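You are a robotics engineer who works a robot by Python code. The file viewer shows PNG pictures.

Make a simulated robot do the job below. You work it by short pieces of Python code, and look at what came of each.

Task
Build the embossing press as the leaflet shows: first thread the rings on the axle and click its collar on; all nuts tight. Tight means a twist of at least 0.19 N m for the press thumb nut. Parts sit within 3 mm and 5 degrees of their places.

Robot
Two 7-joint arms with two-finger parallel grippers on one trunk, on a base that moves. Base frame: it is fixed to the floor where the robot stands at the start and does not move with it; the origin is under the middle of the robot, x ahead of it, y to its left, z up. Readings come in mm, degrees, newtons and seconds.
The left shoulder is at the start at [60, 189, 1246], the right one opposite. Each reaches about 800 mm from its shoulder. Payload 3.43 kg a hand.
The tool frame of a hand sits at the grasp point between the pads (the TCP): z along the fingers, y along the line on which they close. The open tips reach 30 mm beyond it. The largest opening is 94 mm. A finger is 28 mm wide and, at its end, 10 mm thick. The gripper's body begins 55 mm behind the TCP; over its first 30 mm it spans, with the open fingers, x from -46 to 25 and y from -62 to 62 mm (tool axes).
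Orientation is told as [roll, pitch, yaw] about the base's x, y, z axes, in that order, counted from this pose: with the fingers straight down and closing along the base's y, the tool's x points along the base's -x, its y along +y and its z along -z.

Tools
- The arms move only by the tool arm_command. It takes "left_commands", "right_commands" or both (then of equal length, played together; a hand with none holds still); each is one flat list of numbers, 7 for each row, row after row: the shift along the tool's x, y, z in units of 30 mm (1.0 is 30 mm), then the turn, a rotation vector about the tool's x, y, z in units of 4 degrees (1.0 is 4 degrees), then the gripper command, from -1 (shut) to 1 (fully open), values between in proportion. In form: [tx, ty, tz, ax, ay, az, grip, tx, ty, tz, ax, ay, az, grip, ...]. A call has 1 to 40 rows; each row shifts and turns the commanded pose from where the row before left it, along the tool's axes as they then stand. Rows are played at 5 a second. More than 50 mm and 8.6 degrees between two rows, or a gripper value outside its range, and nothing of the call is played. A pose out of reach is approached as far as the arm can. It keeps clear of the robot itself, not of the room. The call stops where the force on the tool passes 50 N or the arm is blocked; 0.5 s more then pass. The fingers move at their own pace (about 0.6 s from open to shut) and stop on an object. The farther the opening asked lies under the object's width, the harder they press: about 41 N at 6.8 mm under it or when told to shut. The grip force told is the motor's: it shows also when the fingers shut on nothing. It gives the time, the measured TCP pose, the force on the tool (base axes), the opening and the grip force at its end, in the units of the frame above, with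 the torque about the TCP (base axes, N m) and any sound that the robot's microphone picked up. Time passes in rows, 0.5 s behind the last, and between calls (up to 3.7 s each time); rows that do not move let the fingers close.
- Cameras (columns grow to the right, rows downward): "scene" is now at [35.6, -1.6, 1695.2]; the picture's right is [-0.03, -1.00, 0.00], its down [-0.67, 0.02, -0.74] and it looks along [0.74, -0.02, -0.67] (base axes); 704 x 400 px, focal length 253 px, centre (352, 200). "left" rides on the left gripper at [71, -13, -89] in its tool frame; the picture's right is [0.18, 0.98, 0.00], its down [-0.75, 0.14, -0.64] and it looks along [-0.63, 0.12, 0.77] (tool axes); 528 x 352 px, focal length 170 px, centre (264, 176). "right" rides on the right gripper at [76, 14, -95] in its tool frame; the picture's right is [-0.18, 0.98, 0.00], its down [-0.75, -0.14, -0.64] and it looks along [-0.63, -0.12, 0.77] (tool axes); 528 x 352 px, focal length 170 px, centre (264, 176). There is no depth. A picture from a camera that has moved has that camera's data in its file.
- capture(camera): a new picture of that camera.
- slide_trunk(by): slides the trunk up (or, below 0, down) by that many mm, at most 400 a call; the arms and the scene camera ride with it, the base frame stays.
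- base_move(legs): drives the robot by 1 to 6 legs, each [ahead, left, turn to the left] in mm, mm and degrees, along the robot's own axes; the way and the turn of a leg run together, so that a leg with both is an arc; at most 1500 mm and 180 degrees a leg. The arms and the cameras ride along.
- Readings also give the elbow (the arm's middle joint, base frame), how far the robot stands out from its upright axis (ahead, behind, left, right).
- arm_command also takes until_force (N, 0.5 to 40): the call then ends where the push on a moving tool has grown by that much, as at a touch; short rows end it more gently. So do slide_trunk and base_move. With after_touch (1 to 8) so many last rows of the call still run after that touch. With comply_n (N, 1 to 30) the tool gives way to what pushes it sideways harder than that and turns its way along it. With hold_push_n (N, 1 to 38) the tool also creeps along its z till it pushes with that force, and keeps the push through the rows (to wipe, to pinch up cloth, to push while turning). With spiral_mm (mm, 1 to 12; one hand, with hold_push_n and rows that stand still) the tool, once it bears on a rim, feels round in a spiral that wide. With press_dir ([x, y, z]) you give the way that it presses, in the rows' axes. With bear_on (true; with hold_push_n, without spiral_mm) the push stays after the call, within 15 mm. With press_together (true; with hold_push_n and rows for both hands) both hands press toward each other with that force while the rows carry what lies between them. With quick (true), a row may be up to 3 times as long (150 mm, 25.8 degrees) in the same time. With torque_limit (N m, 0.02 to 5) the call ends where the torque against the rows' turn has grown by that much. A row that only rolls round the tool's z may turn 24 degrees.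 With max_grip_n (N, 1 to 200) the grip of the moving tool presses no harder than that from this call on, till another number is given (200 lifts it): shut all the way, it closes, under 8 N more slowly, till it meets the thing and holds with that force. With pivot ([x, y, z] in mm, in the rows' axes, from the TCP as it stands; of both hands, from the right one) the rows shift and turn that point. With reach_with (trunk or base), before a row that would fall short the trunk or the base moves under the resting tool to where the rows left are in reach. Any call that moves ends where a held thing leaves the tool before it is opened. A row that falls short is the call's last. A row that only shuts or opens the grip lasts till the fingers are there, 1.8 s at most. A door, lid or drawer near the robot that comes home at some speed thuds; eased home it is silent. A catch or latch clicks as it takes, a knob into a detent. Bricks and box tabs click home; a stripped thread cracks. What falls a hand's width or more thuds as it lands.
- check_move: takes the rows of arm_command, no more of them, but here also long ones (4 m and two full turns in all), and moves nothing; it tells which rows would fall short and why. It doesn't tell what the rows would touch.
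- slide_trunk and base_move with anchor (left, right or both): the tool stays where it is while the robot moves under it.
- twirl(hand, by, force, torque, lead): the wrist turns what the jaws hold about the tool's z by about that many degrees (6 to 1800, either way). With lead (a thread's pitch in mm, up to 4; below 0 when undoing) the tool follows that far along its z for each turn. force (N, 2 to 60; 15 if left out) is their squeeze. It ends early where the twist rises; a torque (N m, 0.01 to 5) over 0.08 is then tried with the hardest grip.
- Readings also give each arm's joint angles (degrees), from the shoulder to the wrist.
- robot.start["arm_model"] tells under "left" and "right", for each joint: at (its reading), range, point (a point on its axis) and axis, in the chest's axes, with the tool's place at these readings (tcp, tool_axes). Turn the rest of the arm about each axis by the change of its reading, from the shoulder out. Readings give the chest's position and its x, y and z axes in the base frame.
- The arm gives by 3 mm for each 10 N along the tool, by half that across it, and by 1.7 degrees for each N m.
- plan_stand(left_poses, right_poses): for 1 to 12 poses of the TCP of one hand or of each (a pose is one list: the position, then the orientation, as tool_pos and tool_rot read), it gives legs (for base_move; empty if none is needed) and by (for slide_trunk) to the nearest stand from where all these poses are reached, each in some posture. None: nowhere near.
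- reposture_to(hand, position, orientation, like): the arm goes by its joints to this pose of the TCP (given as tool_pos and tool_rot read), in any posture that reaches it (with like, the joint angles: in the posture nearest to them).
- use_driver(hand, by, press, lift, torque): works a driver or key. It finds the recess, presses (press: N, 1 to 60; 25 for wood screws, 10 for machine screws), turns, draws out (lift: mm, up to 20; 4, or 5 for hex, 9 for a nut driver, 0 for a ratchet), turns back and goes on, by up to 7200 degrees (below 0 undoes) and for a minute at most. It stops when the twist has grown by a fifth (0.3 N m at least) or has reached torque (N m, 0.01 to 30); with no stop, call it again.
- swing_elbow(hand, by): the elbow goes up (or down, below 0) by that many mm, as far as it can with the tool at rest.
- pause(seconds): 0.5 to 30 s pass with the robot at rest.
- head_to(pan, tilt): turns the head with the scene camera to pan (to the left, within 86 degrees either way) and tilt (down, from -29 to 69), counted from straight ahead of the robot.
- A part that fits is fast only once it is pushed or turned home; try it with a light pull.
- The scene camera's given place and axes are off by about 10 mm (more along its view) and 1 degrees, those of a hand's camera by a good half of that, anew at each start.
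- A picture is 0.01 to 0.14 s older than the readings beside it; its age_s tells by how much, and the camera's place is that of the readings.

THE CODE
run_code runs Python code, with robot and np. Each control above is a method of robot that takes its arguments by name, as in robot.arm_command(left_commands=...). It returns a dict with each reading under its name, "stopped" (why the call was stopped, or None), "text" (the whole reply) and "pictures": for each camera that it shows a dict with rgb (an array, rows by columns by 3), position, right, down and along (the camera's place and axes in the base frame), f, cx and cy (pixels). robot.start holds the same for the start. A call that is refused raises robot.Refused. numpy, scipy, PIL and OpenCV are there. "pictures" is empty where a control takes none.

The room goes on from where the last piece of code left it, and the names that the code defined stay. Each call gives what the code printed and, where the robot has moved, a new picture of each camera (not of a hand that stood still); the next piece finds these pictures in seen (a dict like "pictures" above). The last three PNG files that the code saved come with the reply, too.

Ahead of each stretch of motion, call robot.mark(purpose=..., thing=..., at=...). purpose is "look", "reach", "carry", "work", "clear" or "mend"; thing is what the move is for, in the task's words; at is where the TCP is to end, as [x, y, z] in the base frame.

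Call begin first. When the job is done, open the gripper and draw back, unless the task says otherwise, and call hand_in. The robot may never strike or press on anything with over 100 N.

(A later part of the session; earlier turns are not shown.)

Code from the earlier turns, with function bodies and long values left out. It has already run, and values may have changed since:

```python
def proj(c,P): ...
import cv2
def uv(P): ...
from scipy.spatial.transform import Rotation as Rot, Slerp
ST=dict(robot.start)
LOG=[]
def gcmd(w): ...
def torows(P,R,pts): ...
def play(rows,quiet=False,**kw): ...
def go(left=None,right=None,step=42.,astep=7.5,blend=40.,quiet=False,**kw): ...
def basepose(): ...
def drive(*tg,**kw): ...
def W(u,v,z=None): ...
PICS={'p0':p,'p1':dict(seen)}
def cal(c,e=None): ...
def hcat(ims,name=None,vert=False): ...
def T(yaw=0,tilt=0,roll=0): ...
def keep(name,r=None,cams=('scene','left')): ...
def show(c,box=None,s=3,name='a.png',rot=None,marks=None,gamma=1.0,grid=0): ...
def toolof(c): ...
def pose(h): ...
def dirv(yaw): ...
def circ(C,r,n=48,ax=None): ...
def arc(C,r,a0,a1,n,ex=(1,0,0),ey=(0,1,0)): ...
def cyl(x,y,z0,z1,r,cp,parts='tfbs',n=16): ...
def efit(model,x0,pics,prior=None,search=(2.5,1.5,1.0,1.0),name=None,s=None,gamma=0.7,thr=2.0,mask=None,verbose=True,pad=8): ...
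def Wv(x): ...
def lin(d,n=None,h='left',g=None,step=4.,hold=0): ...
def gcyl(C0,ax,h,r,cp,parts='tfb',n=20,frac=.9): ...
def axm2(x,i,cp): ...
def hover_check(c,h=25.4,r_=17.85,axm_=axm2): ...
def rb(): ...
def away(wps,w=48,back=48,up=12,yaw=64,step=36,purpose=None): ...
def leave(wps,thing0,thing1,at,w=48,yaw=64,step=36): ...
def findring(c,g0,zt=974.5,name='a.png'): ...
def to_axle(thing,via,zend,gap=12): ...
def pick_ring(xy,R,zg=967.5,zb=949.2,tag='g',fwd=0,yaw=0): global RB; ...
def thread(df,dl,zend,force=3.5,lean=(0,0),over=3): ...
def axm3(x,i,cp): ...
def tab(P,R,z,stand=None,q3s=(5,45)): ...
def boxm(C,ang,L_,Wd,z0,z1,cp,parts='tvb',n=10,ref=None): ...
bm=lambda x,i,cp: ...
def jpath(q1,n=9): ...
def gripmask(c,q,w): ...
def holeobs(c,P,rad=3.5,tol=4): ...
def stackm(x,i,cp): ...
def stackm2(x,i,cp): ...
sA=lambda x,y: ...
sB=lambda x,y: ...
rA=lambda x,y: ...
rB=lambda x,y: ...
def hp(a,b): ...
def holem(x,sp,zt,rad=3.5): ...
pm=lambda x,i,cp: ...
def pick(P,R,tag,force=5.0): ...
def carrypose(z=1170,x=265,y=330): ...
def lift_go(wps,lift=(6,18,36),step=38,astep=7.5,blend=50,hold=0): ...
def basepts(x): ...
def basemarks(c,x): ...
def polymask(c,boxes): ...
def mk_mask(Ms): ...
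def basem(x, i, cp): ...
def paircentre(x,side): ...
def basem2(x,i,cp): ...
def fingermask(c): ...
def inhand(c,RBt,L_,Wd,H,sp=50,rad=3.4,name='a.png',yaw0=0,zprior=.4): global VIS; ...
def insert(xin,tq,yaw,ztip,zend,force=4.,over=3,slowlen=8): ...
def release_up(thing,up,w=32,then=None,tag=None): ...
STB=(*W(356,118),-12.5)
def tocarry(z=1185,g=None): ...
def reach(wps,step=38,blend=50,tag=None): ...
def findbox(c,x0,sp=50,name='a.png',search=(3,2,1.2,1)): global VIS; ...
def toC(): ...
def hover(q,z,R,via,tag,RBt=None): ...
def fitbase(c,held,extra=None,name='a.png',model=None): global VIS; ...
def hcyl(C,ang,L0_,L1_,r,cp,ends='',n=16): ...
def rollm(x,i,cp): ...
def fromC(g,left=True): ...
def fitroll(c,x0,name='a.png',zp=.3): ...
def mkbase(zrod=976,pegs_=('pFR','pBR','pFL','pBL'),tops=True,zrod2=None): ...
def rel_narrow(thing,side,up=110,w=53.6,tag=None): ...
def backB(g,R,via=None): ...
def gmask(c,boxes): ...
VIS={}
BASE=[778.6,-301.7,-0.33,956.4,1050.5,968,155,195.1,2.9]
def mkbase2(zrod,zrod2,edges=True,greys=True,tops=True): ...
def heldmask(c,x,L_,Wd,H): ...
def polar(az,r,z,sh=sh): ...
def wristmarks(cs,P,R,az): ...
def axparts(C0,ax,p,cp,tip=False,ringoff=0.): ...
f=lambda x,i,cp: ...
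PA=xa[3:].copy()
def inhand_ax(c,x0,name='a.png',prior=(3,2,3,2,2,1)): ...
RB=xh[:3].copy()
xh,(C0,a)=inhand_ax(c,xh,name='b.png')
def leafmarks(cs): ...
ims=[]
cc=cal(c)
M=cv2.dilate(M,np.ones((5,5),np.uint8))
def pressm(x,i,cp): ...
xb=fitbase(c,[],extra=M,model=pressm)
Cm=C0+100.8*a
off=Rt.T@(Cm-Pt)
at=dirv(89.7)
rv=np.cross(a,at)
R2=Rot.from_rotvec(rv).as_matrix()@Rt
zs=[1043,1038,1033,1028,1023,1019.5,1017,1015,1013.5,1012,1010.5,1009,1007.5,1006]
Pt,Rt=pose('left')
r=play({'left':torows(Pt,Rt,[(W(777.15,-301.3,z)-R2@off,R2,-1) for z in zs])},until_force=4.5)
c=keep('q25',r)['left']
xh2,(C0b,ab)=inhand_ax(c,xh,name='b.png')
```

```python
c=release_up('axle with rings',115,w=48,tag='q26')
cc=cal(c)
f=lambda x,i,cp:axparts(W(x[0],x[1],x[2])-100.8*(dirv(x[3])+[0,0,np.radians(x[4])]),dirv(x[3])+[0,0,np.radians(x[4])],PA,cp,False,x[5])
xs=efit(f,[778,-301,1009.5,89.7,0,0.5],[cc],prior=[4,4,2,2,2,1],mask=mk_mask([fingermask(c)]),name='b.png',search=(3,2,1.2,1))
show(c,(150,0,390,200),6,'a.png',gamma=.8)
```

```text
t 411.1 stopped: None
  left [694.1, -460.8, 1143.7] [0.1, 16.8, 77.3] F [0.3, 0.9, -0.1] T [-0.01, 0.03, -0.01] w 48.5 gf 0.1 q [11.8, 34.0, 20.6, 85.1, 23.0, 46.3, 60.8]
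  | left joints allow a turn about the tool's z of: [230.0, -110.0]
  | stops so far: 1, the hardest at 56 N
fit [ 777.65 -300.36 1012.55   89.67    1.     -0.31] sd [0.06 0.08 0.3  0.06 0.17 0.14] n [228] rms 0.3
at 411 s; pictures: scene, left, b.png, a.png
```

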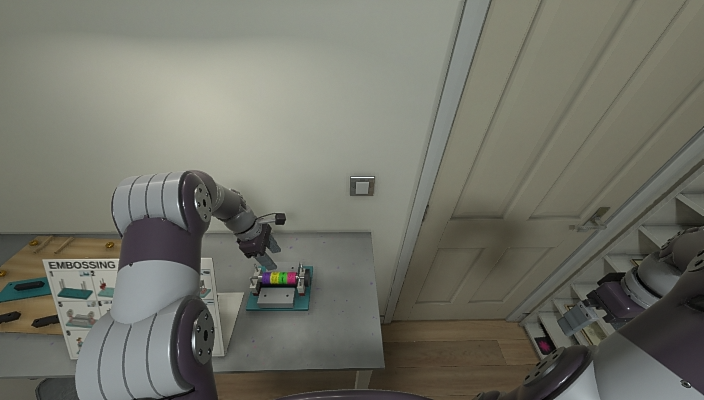

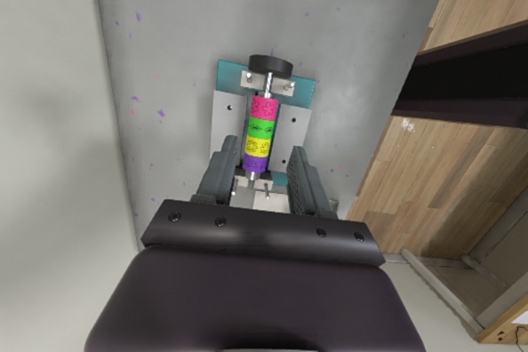

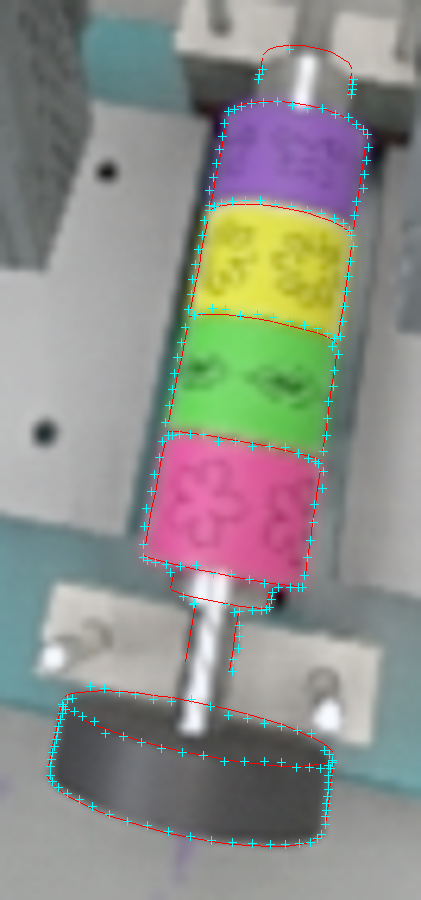

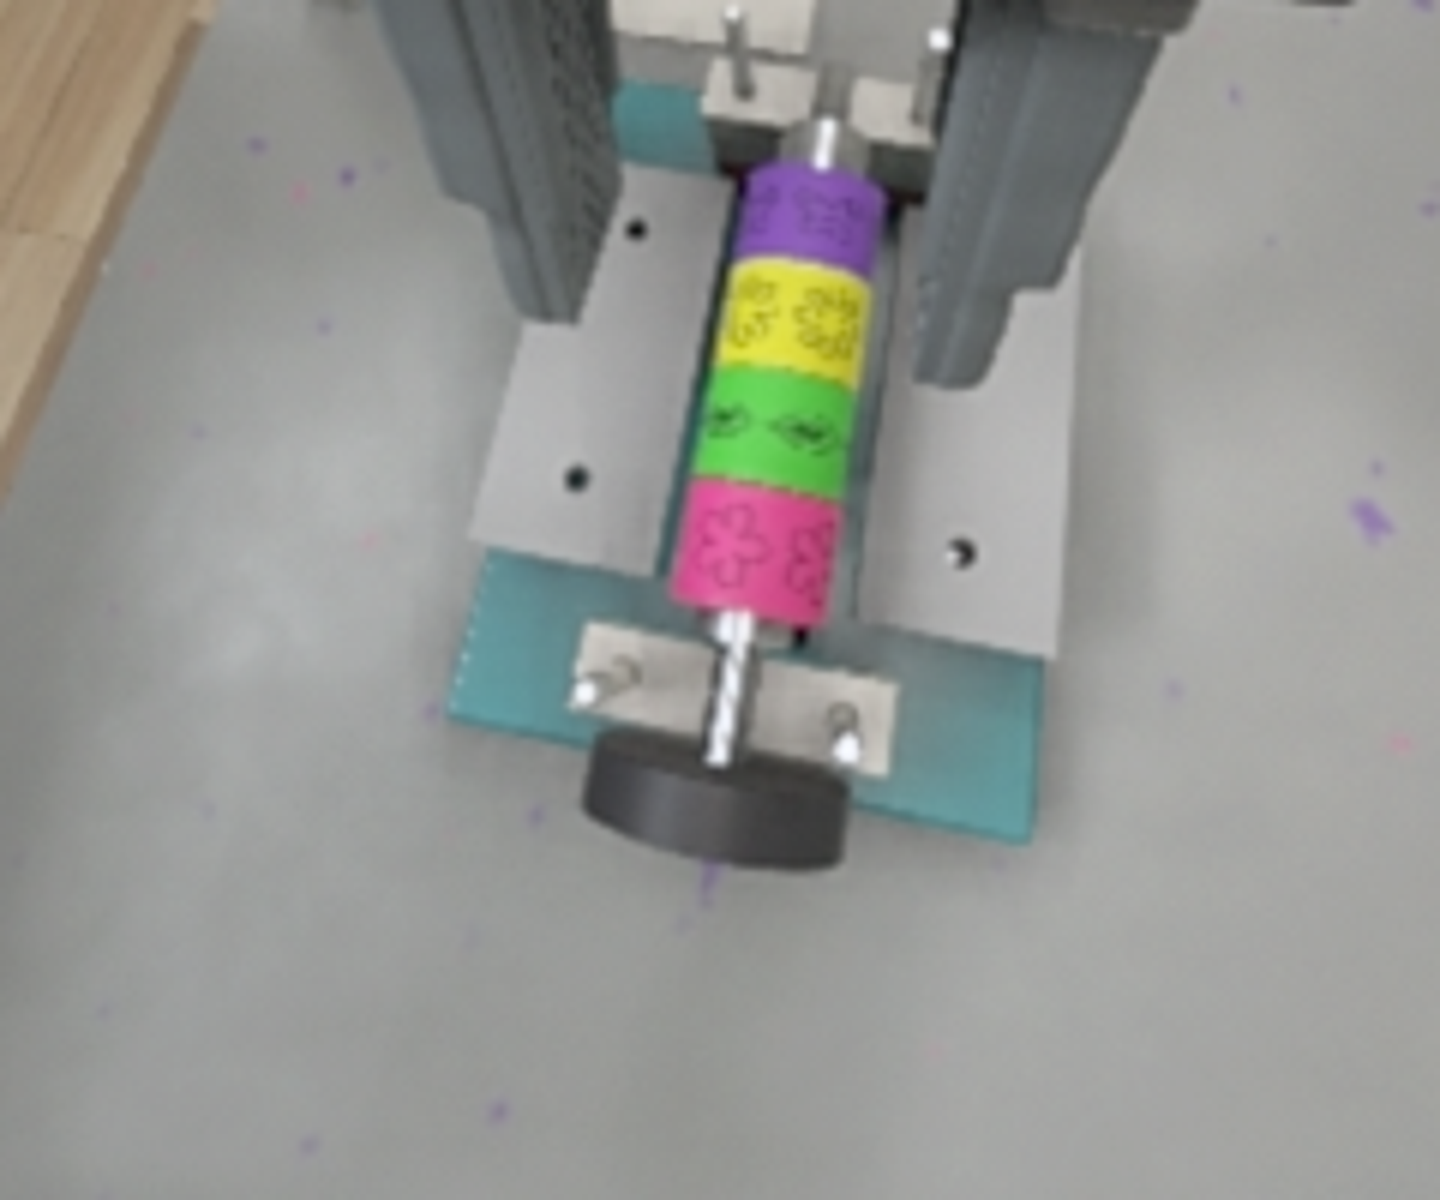

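```python
def axparts2(C0,ax,p,cp,ro,tip=True,sc_=None):
    hw,rw,s_sh,r_sh,s0,dl,rr_,s_c,r_c,r_s=p
    if sc_ is not None: s_c=sc_
    C0=np.array(C0,float);ax=np.array(ax,float);ax/=np.linalg.norm(ax);S_=lambda s:C0+s*ax
    sc=(cp-C0)@ax;out=[]
    out+=gcyl(C0,ax,hw,rw,cp,'fbs',20)
    out+=gcyl(S_(hw+6),ax,s_sh-hw-7,r_s,cp,'s',12)
    out+=gcyl(S_(s_sh),ax,3.5,r_sh,cp,'s',6)
    for k in range(4): out+=gcyl(S_(s0+ro[k]+k*dl),ax,dl,rr_,cp,'bs'+('f' if k==3 else ''),14)
    out+=gcyl(S_(s_c-9),ax,9,r_c,cp,'s',10)
    return out
c=PICS['q26']['left'];cc=cal(c)
def geo(x):
    e=dirv(x[3])+[0,0,np.radians(x[4])];return W(x[0],x[1],x[2])-100.8*e,e
f=lambda x,i,cp:axparts2(*geo(x),PA,cp,x[5:9])
xs=efit(f,[777.6,-300.5,1010.5,89.7,0,0,1,1,1],[cc],prior=[4,4,2,2,2,.7,.7,.7,.7],mask=mk_mask([fingermask(c)]),name='b.png',search=(2,1.2,1))
def axmask(c,C0,a):
    cc=cal(c);M=np.zeros(c['rgb'].shape[:2],np.uint8)
    for s0_,s1_,r_ in ((0,13,29),(13,188,5),(37,43,11),(43,148,18),(148,165,12)):
        K=np.concatenate([np.array([C0+s*a+r_*(np.cos(t)*np.cross(a,[0,0,1])+np.sin(t)*np.array([0,0,1])) for t in np.linspace(0,6.28,24)]) for s in (s0_,s1_)])
        cv2.fillConvexPoly(M,np.round(cv2.convexHull(proj(cc,K).astype(np.float32))-.5).astype(np.int32),1)
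    return cv2.dilate(M,np.ones((3,3),np.uint8))
def pressm2(x,i,cp): return pressm(x,i,cp)+boxm(paircentre(x,'L'),x[2],72,18,x[3]+19.6,x[3]+52.8,cp,'t',ref=5)
xb=fitbase(c,[],extra=axmask(c,*geo(xs)),model=pressm2)
s=keep('s26',None,('scene',))['scene']
show(s,(235,250,325,320),14,'c.png',gamma=.7)
```

```text
fit [ 777.59 -300.6  1010.83   89.69    1.06   -0.4    -0.34    1.12    0.9 ] sd [0.07 0.13 0.53 0.06 0.27 0.14 0.18 0.22 0.31] n [203] rms 0.27
fit [ 777.45 -301.5    -0.36  957.13 1049.52  968.    155.07  195.08    2.86] sd [0.04 0.04 0.03 0.17 0.35 1.   0.28 0.17 0.04] n [299] rms 0.24
at 411 s; pictures: b.png, a.png, c.png
```

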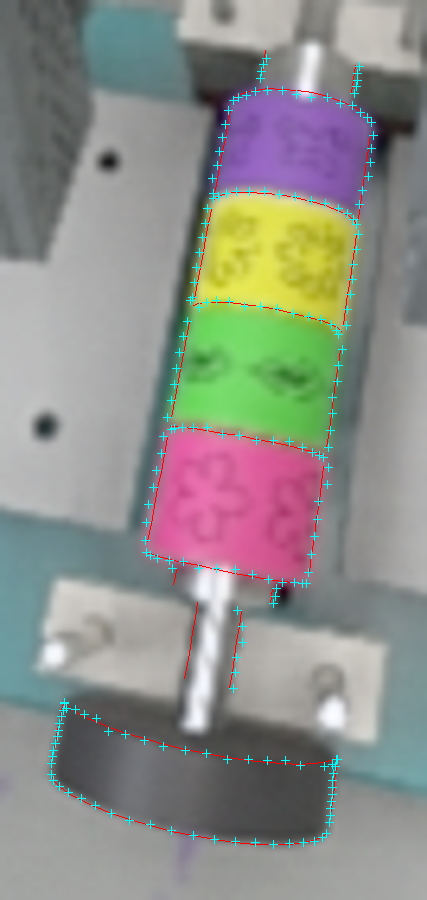

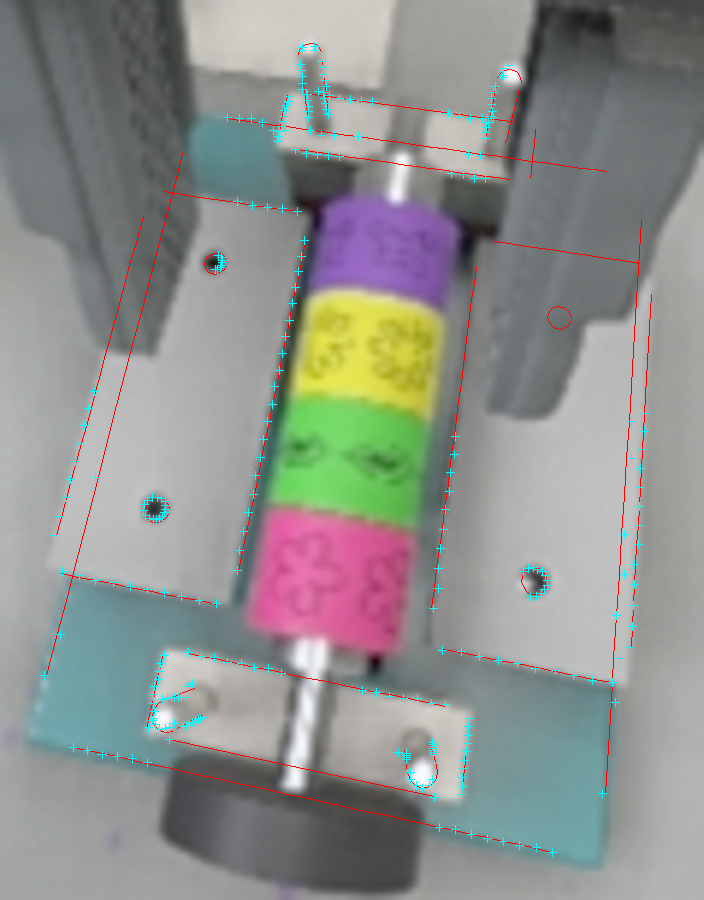

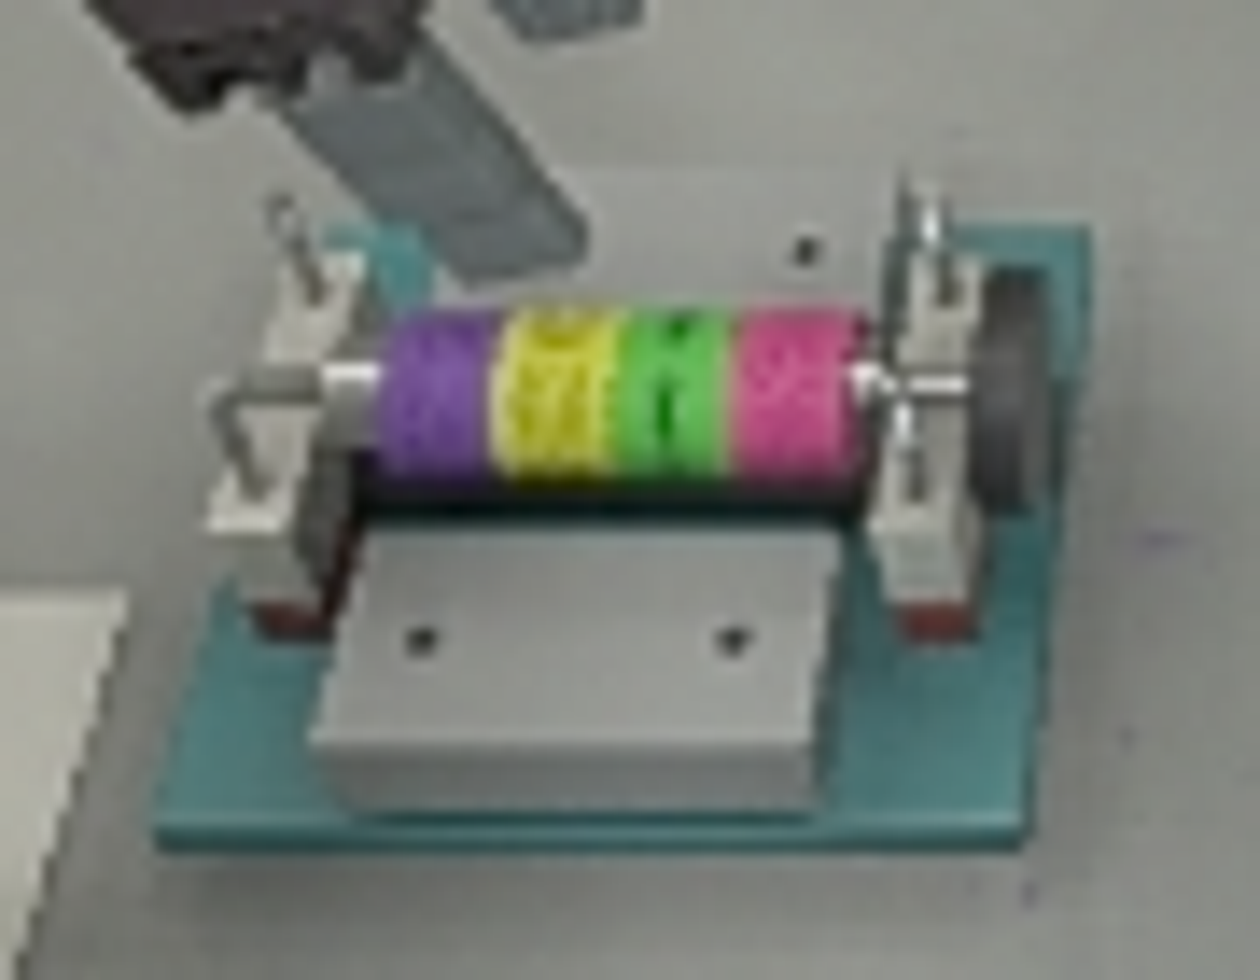

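```python
STB2=(*W(290,30),-12.5)
def backB(g,R,via=None,stand=None):
    wp=(via or [])+[(carrypose(1185),R,g)]
    r=go(left=wp,step=42);assert not r['stopped']
    r=drive(stand or STB);print(uv(np.array([*basepose()[:2],0])))
Rc=T(15.2,0)
print([tab(W(671.5,370.9,z),Rc,1325,STB2,(30,)) for z in (985,1020,1100)])
robot.mark(purpose='reach',thing='black cap',at=list(map(float,W(671.5,370.9,984))))
backB(gcmd(90),Rc,[(W(690,-295,1170),T(62,-6))],STB2)
c=reach([(W(660,375,1105),Rc),(W(671.5,370.9,1060),Rc),(W(671.5,370.9,1018),Rc)],tag='reach_cap1',blend=30)
xc=findbox(c,[671.5,370.9,105.2,72,18,949.2,969.1,3.4],50)
```

```text
[[[25, 44, 30, 95, 0, 11, -10]], [[25, 38, 30, 98, 0, 14, -10]], [[25, 24, 30, 102, 0, 25, -10]]]
t 414.8 stopped: None
  left [498.1, -306.3, 1181.9] [-0.1, -0.1, 2.8] F [0.0, 0.8, -0.8] T [0.0, 0.01, -0.01] w 89.3 gf 0.0 q [34.5, -3.6, 31.5, 124.8, 0.3, 27.2, -19.9]
  | left joints allow a turn about the tool's z of: [150.0, -190.0]
  | stops so far: 1, the hardest at 56 N
t 418.5 stopped: None
  | stops so far: 1, the hardest at 56 N
  base [292.1  -34.5  -12.89] [290.8, -35.8, -13.2] chest [292.1, -34.5, 1329.5] out [321.0, 264.0, 392.0, 532.0]
[292.64  29.54   0.  ]
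every row is in reach 7
t 420.3 stopped: None
  left [735.7, 216.0, 1018.8] [0.0, 0.0, 2.6] F [-0.1, 0.1, 0.7] T [-0.01, 0.01, 0.04] w 89.3 gf 0.0 q [26.2, 34.6, 37.2, 93.6, 0.1, 14.6, -10.9]
  | left joints allow a turn about the tool's z of: [160.0, -180.0]
  | stops so far: 1, the hardest at 56 N
  miss uvz [ 0.94 -1.02  0.66] deg [ 0.02  0.02 -0.21] | reading-cam [-0.86  0.43  0.14]
fit [672.42 370.82 104.97  71.48  17.71 949.12 969.08   3.27] sd [0.1  0.06 0.11 0.12 0.13 0.24 0.2  0.05] n [118] rms 0.16
at 420 s; pictures: scene, right, left, a.png
```

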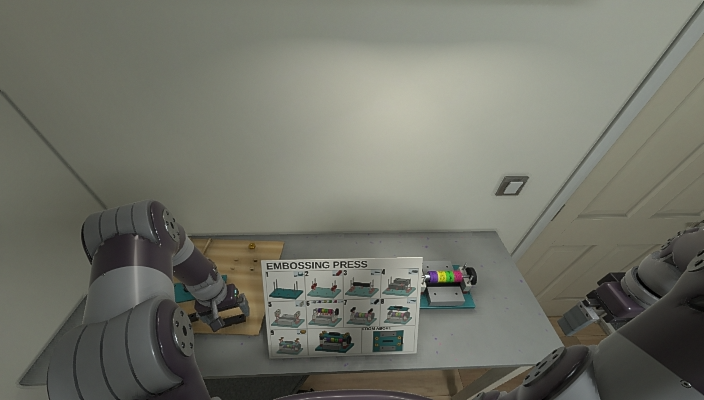

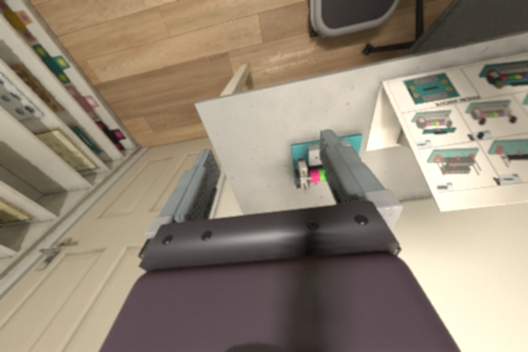

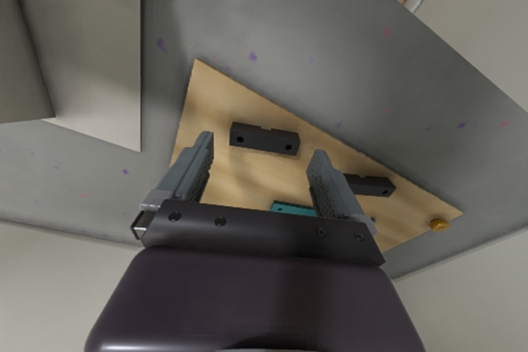

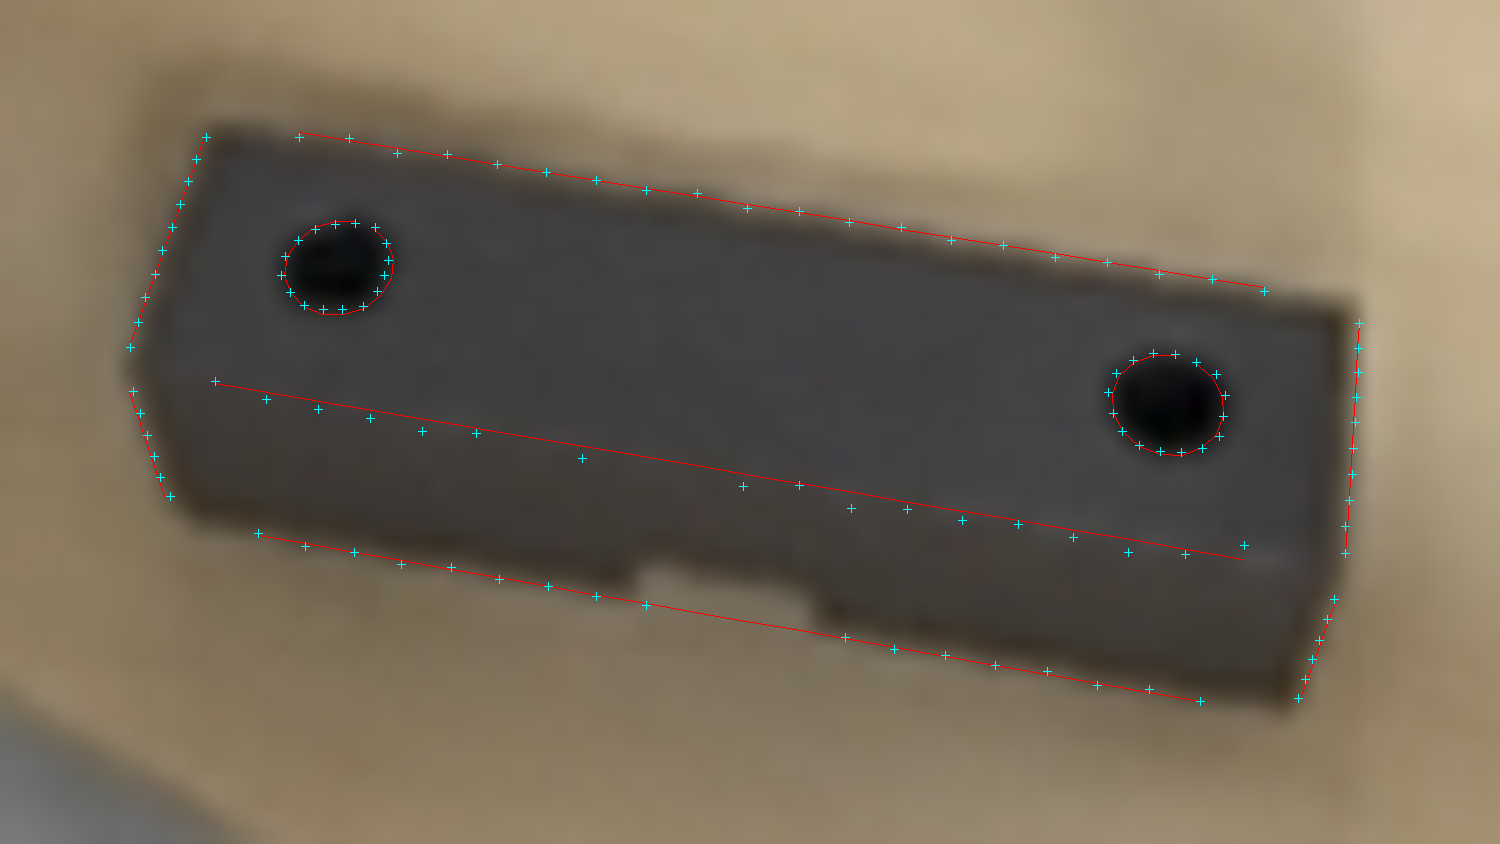

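```python
def takecap(xc,tag,side):
    global RB
    Rc=T(xc[2]-90,0)
    c=pick(W(xc[0],xc[1],949.2+4+30),Rc,tag)
    assert 68<ST['left_grip_width']<74
    Pt,Rt=pose('left');RB=Rt.T@(W(xc[0],xc[1],949.2)-Pt);print(RB);RB[1]=0
    xi=inhand(c,RB,71.6,17.8,20,50,3.3,name=None,zprior=.3,yaw0=90)
    Pt,Rt=toolof(c);RB=Rt.T@(W(xi[0],xi[1],xi[3])-Pt)
    robot.mark(purpose='carry',thing='black cap',at=list(map(float,[*paircentre(BASE,side),1009.2+34])))
    r=lift_go([(W(xc[0]-25,xc[1],1090),T(xc[2]-75,0)),(carrypose(1185),T(60,0))],hold=1)
    assert ST['left_grip_width']>68
    toC()
takecap(xc,'cap1','R')
R90=T(89.67,0)
c=hover(paircentre(BASE,'R'),1060,R90,[(W(690,-350,1150),T(80,0))],'q27')
xi=inhand(c,RB,71.6,17.8,20,50,3.3,name='b.png',zprior=.2,yaw0=-90)
```

```text
t 422.9 stopped: None
  left [735.9, 217.3, 983.7] [0.0, 0.0, 2.6] F [0.1, -0.8, 0.0] T [-0.03, 0.0, 0.0] w 89.3 gf 0.0 q [26.4, 40.4, 38.5, 89.8, 0.2, 11.3, -11.2]
  | left joints allow a turn about the tool's z of: [160.0, -180.0]
  | stops so far: 1, the hardest at 56 N
  miss uvz [-1.26  2.34  0.32] deg [ 0.07 -0.02  0.02] | reading-cam [-0.12 -1.75  0.18]
t 423.9 stopped: None
  left [735.8, 217.0, 984.1] [0.0, 0.2, 2.6] F [-0.4, 0.7, 0.5] T [-0.01, 0.0, 0.01] w 71.1 gf 40.8 q [26.3, 40.3, 38.4, 89.8, -0.3, 11.5, -10.4]
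  | left joints allow a turn about the tool's z of: [160.0, -180.0]
  | stops so far: 1, the hardest at 56 N
[-1.9  -0.87 33.39]
fit [671.05 371.15 104.69 948.42  71.55  17.46  19.97   3.42] sd [0.14 0.1  0.11 0.24 0.19 0.11 0.13 0.05] n [90] rms 0.21
pred [672.19 371.65 949.2 ] 105.2 in tool [-0.67 -0.19 34.18]
every row is in reach 12
t 426.7 stopped: None
  left [622.3, 226.8, 1185.3] [0.1, -0.1, 47.4] F [0.6, 0.0, -0.2] T [0.04, 0.04, 0.02] w 71.1 gf 40.7 q [34.3, -4.3, 31.3, 125.1, -0.2, 27.9, 26.2]
  | left joints allow a turn about the tool's z of: [190.0, -140.0]
  | stops so far: 1, the hardest at 56 N
  miss uvz [-0.48 -0.15 -0.34] deg [ 0.18  0.01 -0.11] | reading-cam [-0.42  0.85  0.64]
t 430.4 stopped: None
  | stops so far: 1, the hardest at 56 N
  base [ 147.8  -651.7   -12.61] [145.0, -650.7, -12.5] chest [147.8, -651.7, 1328.4] out [320.0, 265.0, 384.0, 531.0]
[ 285.35 -604.26    0.  ]
every row is in reach 14
t 433.3 stopped: None
  left [678.7, -538.3, 1093.6] [0.3, 0.1, 77.0] F [-0.6, -0.4, 0.2] T [0.01, 0.02, -0.01] w 71.1 gf 40.8 q [5.4, 36.9, 25.2, 82.7, 0.4, 35.5, 83.9]
  | left joints allow a turn about the tool's z of: [250.0, -80.0]
  | stops so far: 1, the hardest at 56 N
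  miss uvz [ 1.23 -1.18  0.82] deg [-0.05  0.3  -0.25] | reading-cam [-0.1  -0.07 -1.4 ]
fit [ 779.1  -377.83   -1.19 1060.64   71.55   17.53   20.07    3.27] sd [0.07 0.12 0.1  0.17 0.2  0.09 0.11 0.05] n [90] rms 0.16
pred [ 779.24 -377.95 1060.82] -0.58 in tool [-0.79 -0.06 34.35]
at 433 s; pictures: scene, right, left, b.png
```

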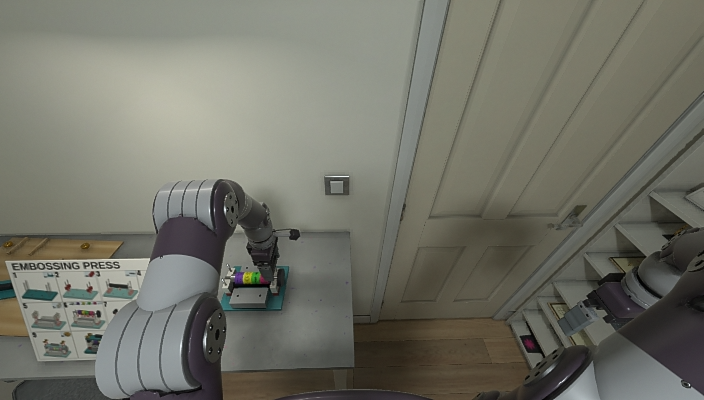

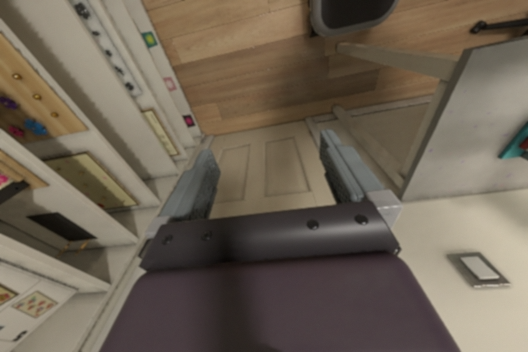

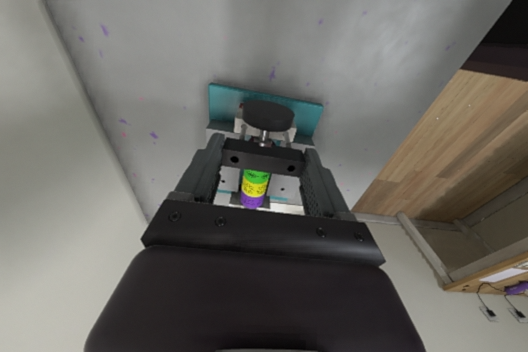

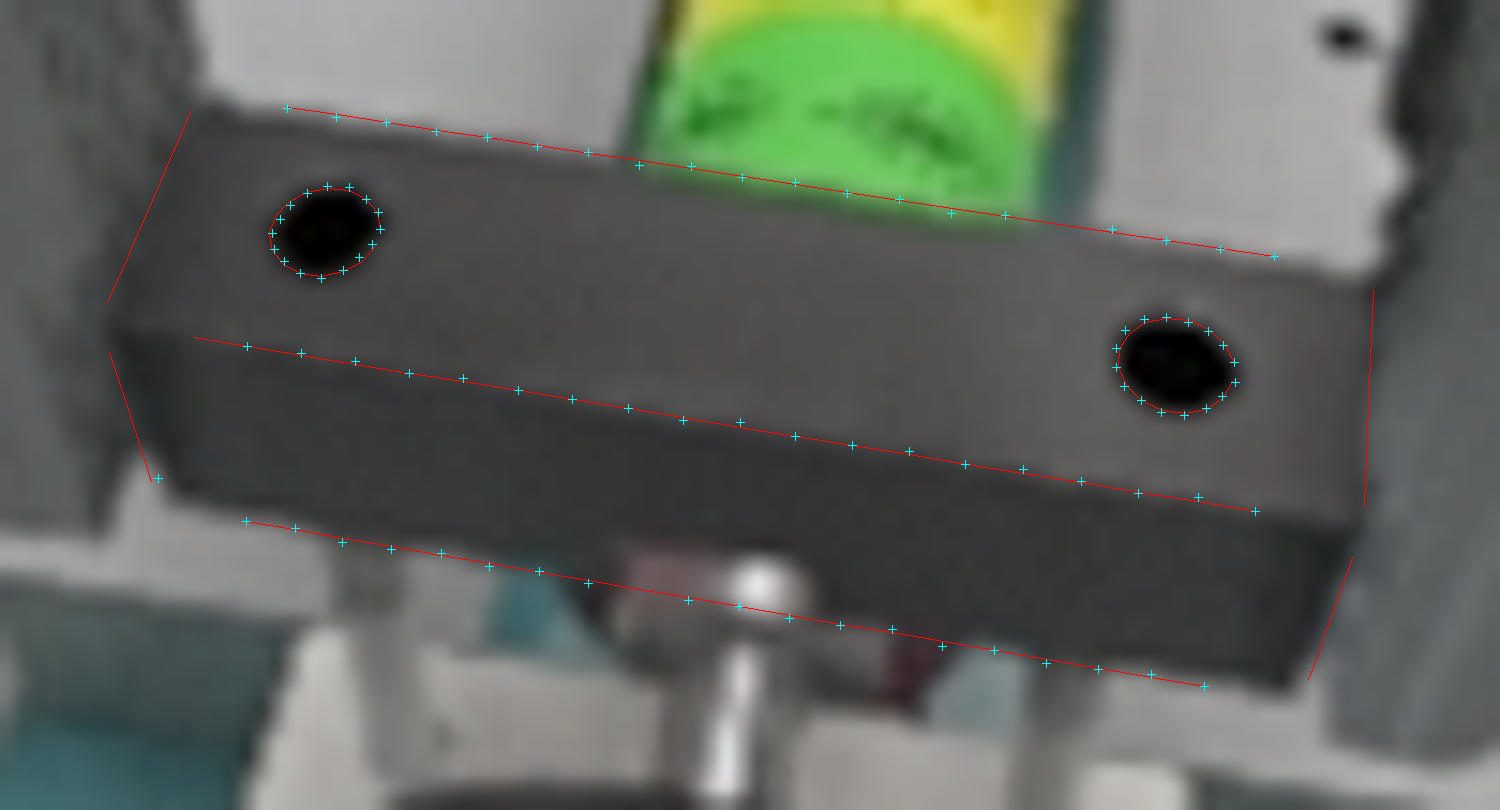

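```python
AXS=(W(778.6,-301.0,1009.3)-100.8*dirv(89.67),dirv(89.67))
def visibleM(c,xi,dims):
    return gmask(c,[(xi[0],xi[1],dims[0]/2,dims[1]/2,xi[3],xi[3]+dims[2])])|axmask(c,*AXS)
def pressR(x,i,cp):
    rods,_=basepts(x);a_=np.radians(x[2])
    E_=boxm(Wv(x),x[2],x[6],x[7],x[3]-10,x[3],cp,'t',16)
    out=[E_[2]]+[(e[0][sl],e[1][sl]) for e,sl in ((E_[1],slice(-3,None)),(E_[3],slice(0,3)))]
    for k in ('FR','BR'): out+=cyl(*rods[k],1012,x[4]-2,x[8],cp,'s',24)
    out+=boxm(paircentre(x,'R'),x[2],72,18,x[3]+19.6,x[3]+52.8,cp,'t')
    for s_ in (-1,1):
        C=[x[0]+s_*50*np.cos(a_),x[1]+s_*50*np.sin(a_),x[2]+90]
        out+=boxm(W(*C[:2]),C[2],109.6,49.7,x[3],x[3]+32.7,cp,'t',ref=s_)+holem(C,70,x[3]+32.7,3.25)
    return out
def fitpress(c,extra,model,name='a.png',zp=.8):
    global VIS
    c['M']=polymask(c,[])|extra;VIS={}
    return efit(model,BASE,[cal(c)],prior=[4,4,.12,zp,.5,1,.2,.2,.05],mask=mk_mask([c['M']]),name=name,search=(2.5,1.5,1,1))
xb=fitpress(c,visibleM(c,xi,(72,18,20)),pressR)
print(uv(np.array([*paircentre(xb,'R'),0])))
```

```text
fit [ 777.39 -302.58   -0.33  959.16 1050.5   968.    155.12  195.33    2.85] sd [0.06 0.12 0.05 0.17 0.5  1.   0.19 0.17 0.04] n [162] rms 0.27
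[ 776.96 -377.58    0.  ]
at 433 s; pictures: a.png
```

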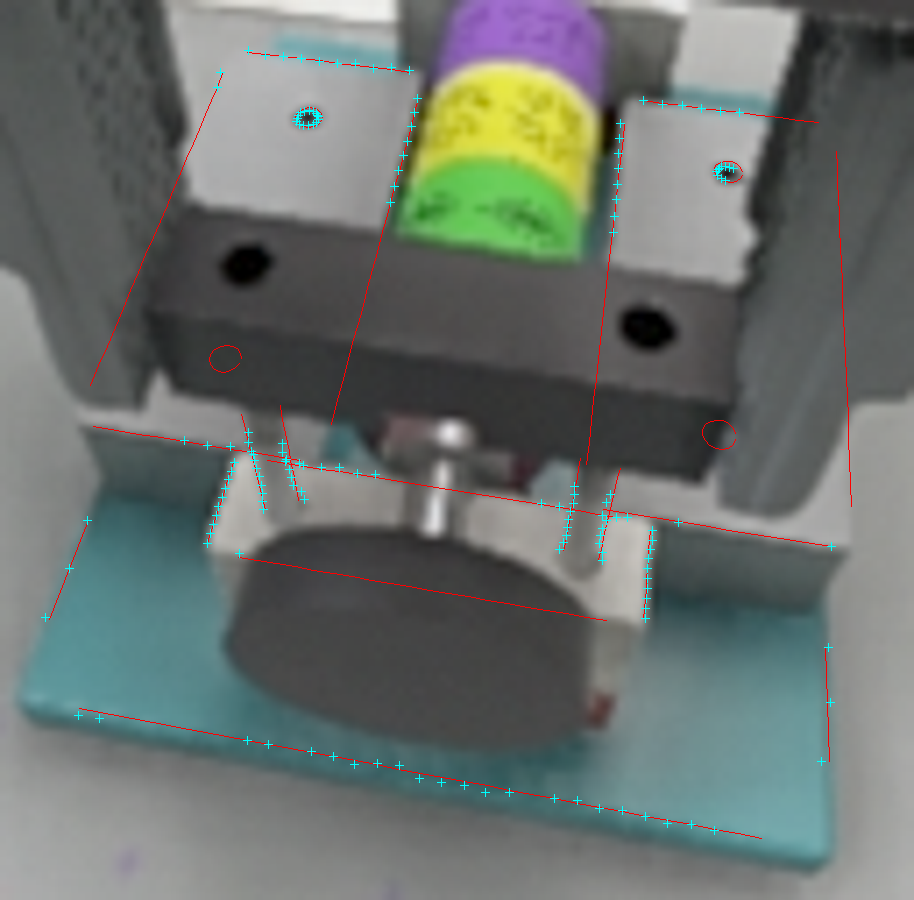

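```python
r=insert(xi,[777.0,-377.35],-0.4,1053.5,1010.4,force=4)
```

```text
t 435.9 stopped: stopped in row 10 (left hand): the force on the tool changed by as much as was asked; the commanded pose now lies on the row's line, as far along as the tool got
  left [678.9, -537.5, 1071.0] [-0.3, 0.2, 77.8] F [0.1, -0.8, 0.4] T [0.0, 0.03, 0.03] w 71.1 gf 40.3 q [5.5, 39.1, 26.5, 82.0, 0.4, 32.1, 84.6]
  | left joints allow a turn about the tool's z of: [250.0, -80.0]
  | stops so far: 1, the hardest at 56 N
  | stopped in row 10 (left hand): the force on the tool changed by as much as was asked; the commanded pose now lies on the row's line, as far along as the tool got
part bottom at [ 777.36 -376.88 1037.34]
at 436 s; pictures: scene, left
```

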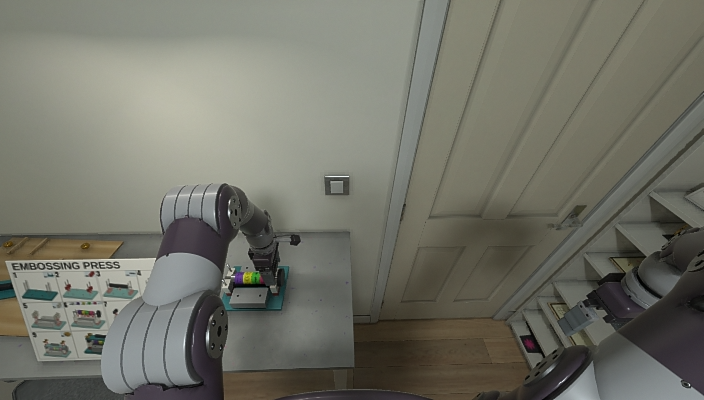

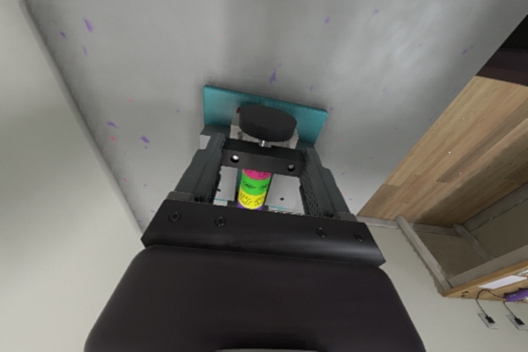

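```python
c=keep('q28',None)['left']
xi2=inhand(c,RB,71.6,17.8,20,50,3.3,name=None,zprior=.3,yaw0=-90)
cc=cal(c)
def hwm(x,i,cp):
    e=dirv(89.67);C0_=W(x[0],x[1],x[2]);ex=dirv(-0.33);ez=np.array([0,0,1.])
    return [arc(C0_,28.65,np.radians(170),np.radians(370),30,ex,ez),arc(C0_+12.8*e,28.65,np.radians(35),np.radians(145),20,ex,ez)]
xw_=efit(hwm,[777.5,-402,1009.8],[cc],prior=[3,3,.7],name='b.png',search=(2.5,1.5,1))
xb=fitpress(c,visibleM(c,xi2,(72,18,20)),pressR,name=None,zp=.4)
print(uv(np.array([*paircentre(xb,'R'),0])))
show(c,(195,80,335,190),10,'a.png',gamma=.6)
show(PICS['q28']['scene'],(235,255,305,315),16,'c.png',gamma=.6)
```

```text
fit [ 777.17 -376.72   -0.04 1037.23   71.6    17.58   19.83    3.5 ] sd [0.08 0.16 0.1  0.24 0.2  0.09 0.12 0.05] n [89] rms 0.19
pred [ 777.5  -376.99 1037.52] 0.3 in tool [-0.95  0.14 34.46]
fit [ 776.98 -401.73 1009.55] sd [0.12 0.15 0.32] n [47] rms 0.16
fit [ 777.36 -304.27   -0.27  959.24 1050.5   968.    155.12  195.6     2.88] sd [0.06 0.14 0.05 0.16 0.5  1.   0.17 0.18 0.05] n [114] rms 0.31
[ 777.   -379.27    0.  ]
at 436 s; pictures: b.png, a.png, c.png
```

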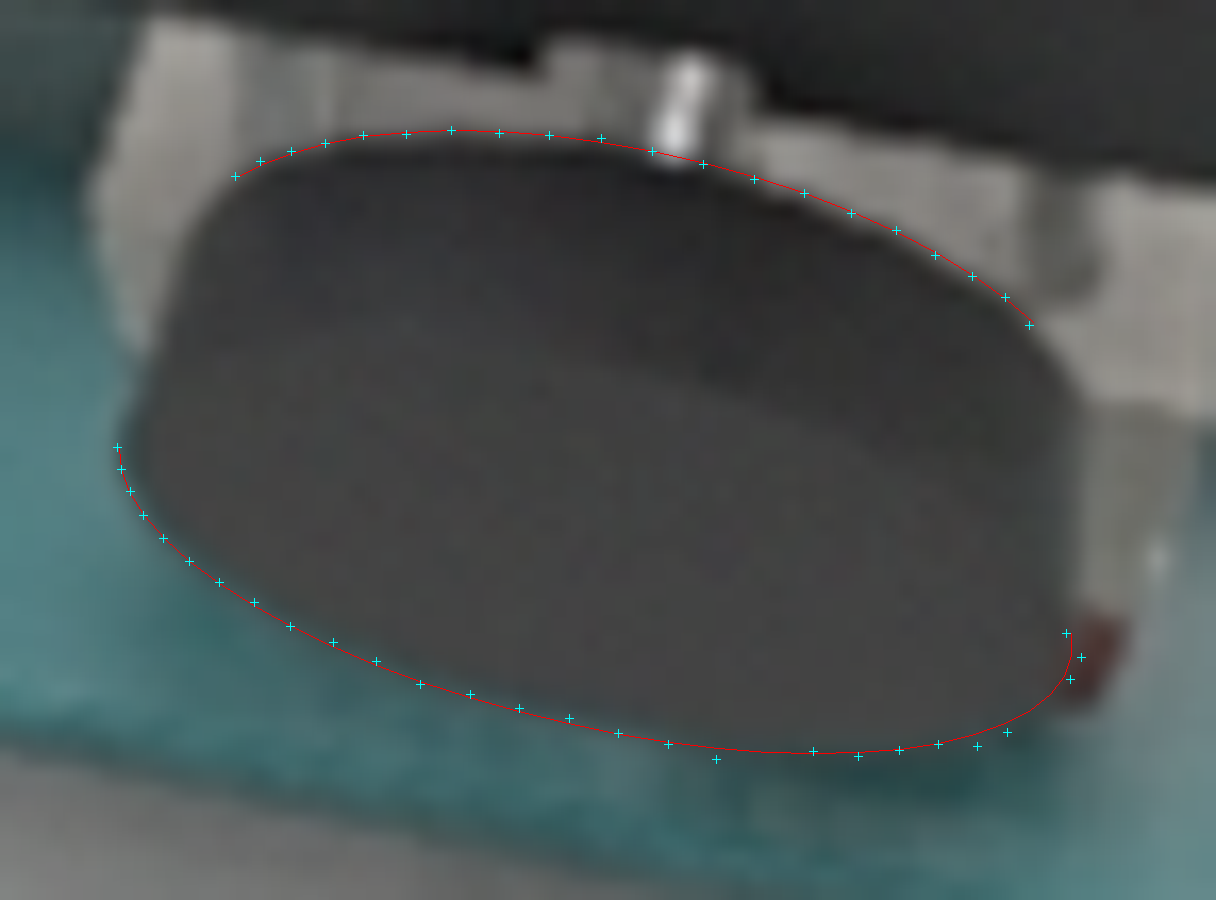

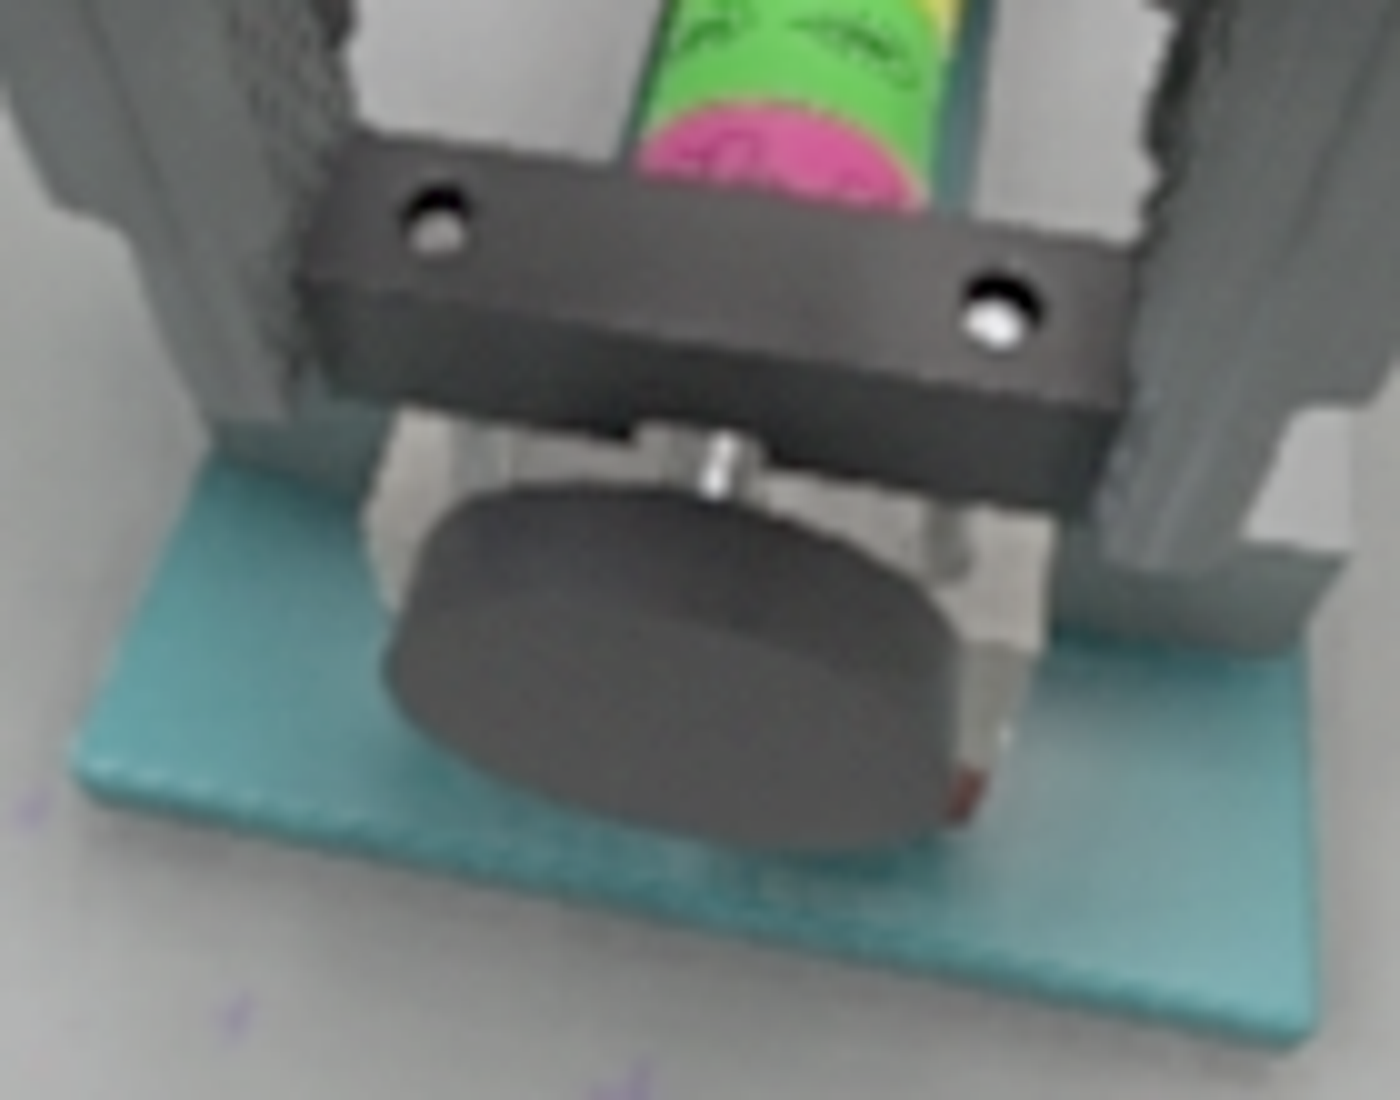

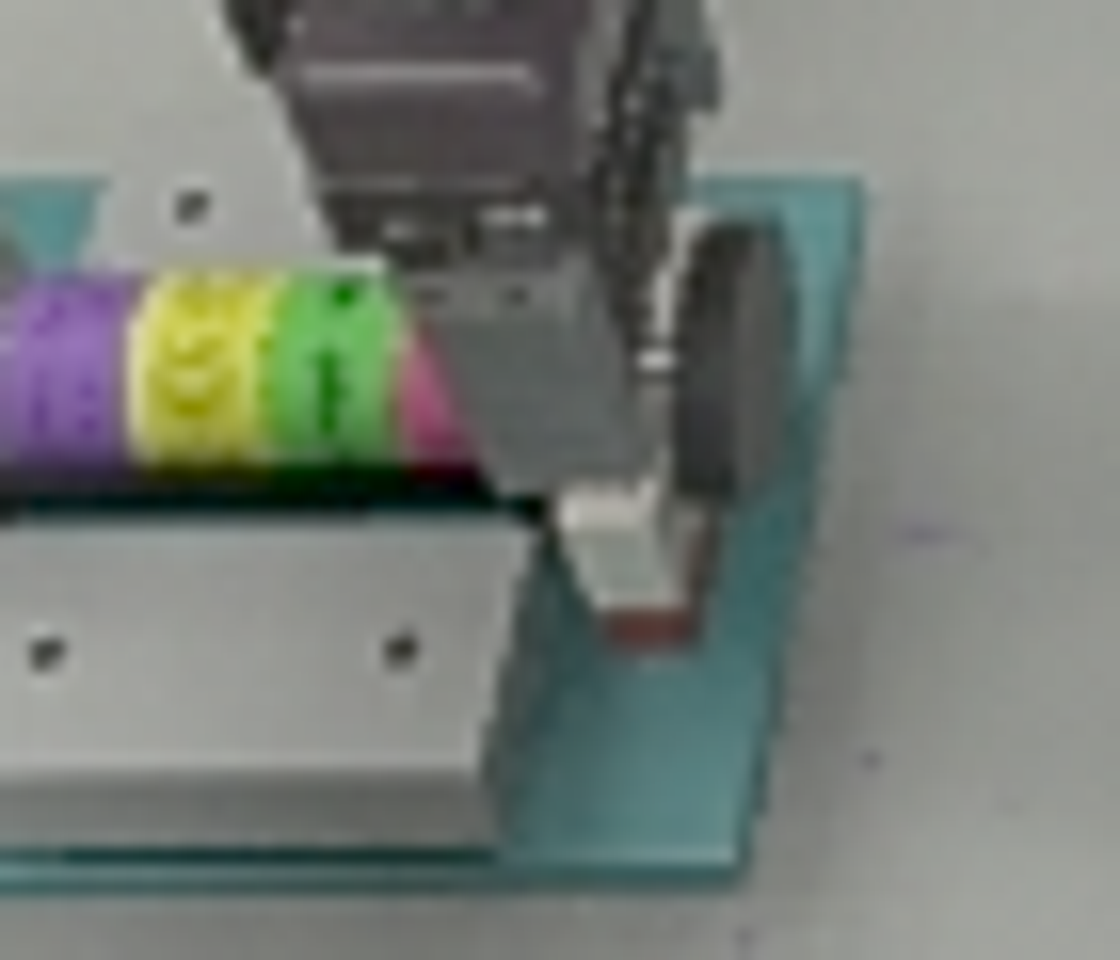

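```python
r=play({'left':lin([0,0,-22],n=6)+lin([0,0,-9],n=5)},until_force=6)
Pt,Rt=pose('left');print(uv(Pt+Rt@RB))
```

```text
t 438.6 stopped: stopped in row 11 (left hand): the force on the tool changed by as much as was asked; the commanded pose now lies on the row's line, as far along as the tool got
  left [678.4, -537.5, 1044.8] [-0.2, 0.3, 77.9] F [0.4, 0.5, 0.1] T [-0.02, -0.01, 0.0] w 71.1 gf 40.9 q [5.5, 42.4, 27.4, 80.3, 0.4, 29.6, 84.6]
  | left joints allow a turn about the tool's z of: [250.0, -80.0]
  | stops so far: 1, the hardest at 56 N
  | stopped in row 11 (left hand): the force on the tool changed by as much as was asked; the commanded pose now lies on the row's line, as far along as the tool got
[ 777.56 -376.79 1011.19]
at 439 s; pictures: scene, left
```

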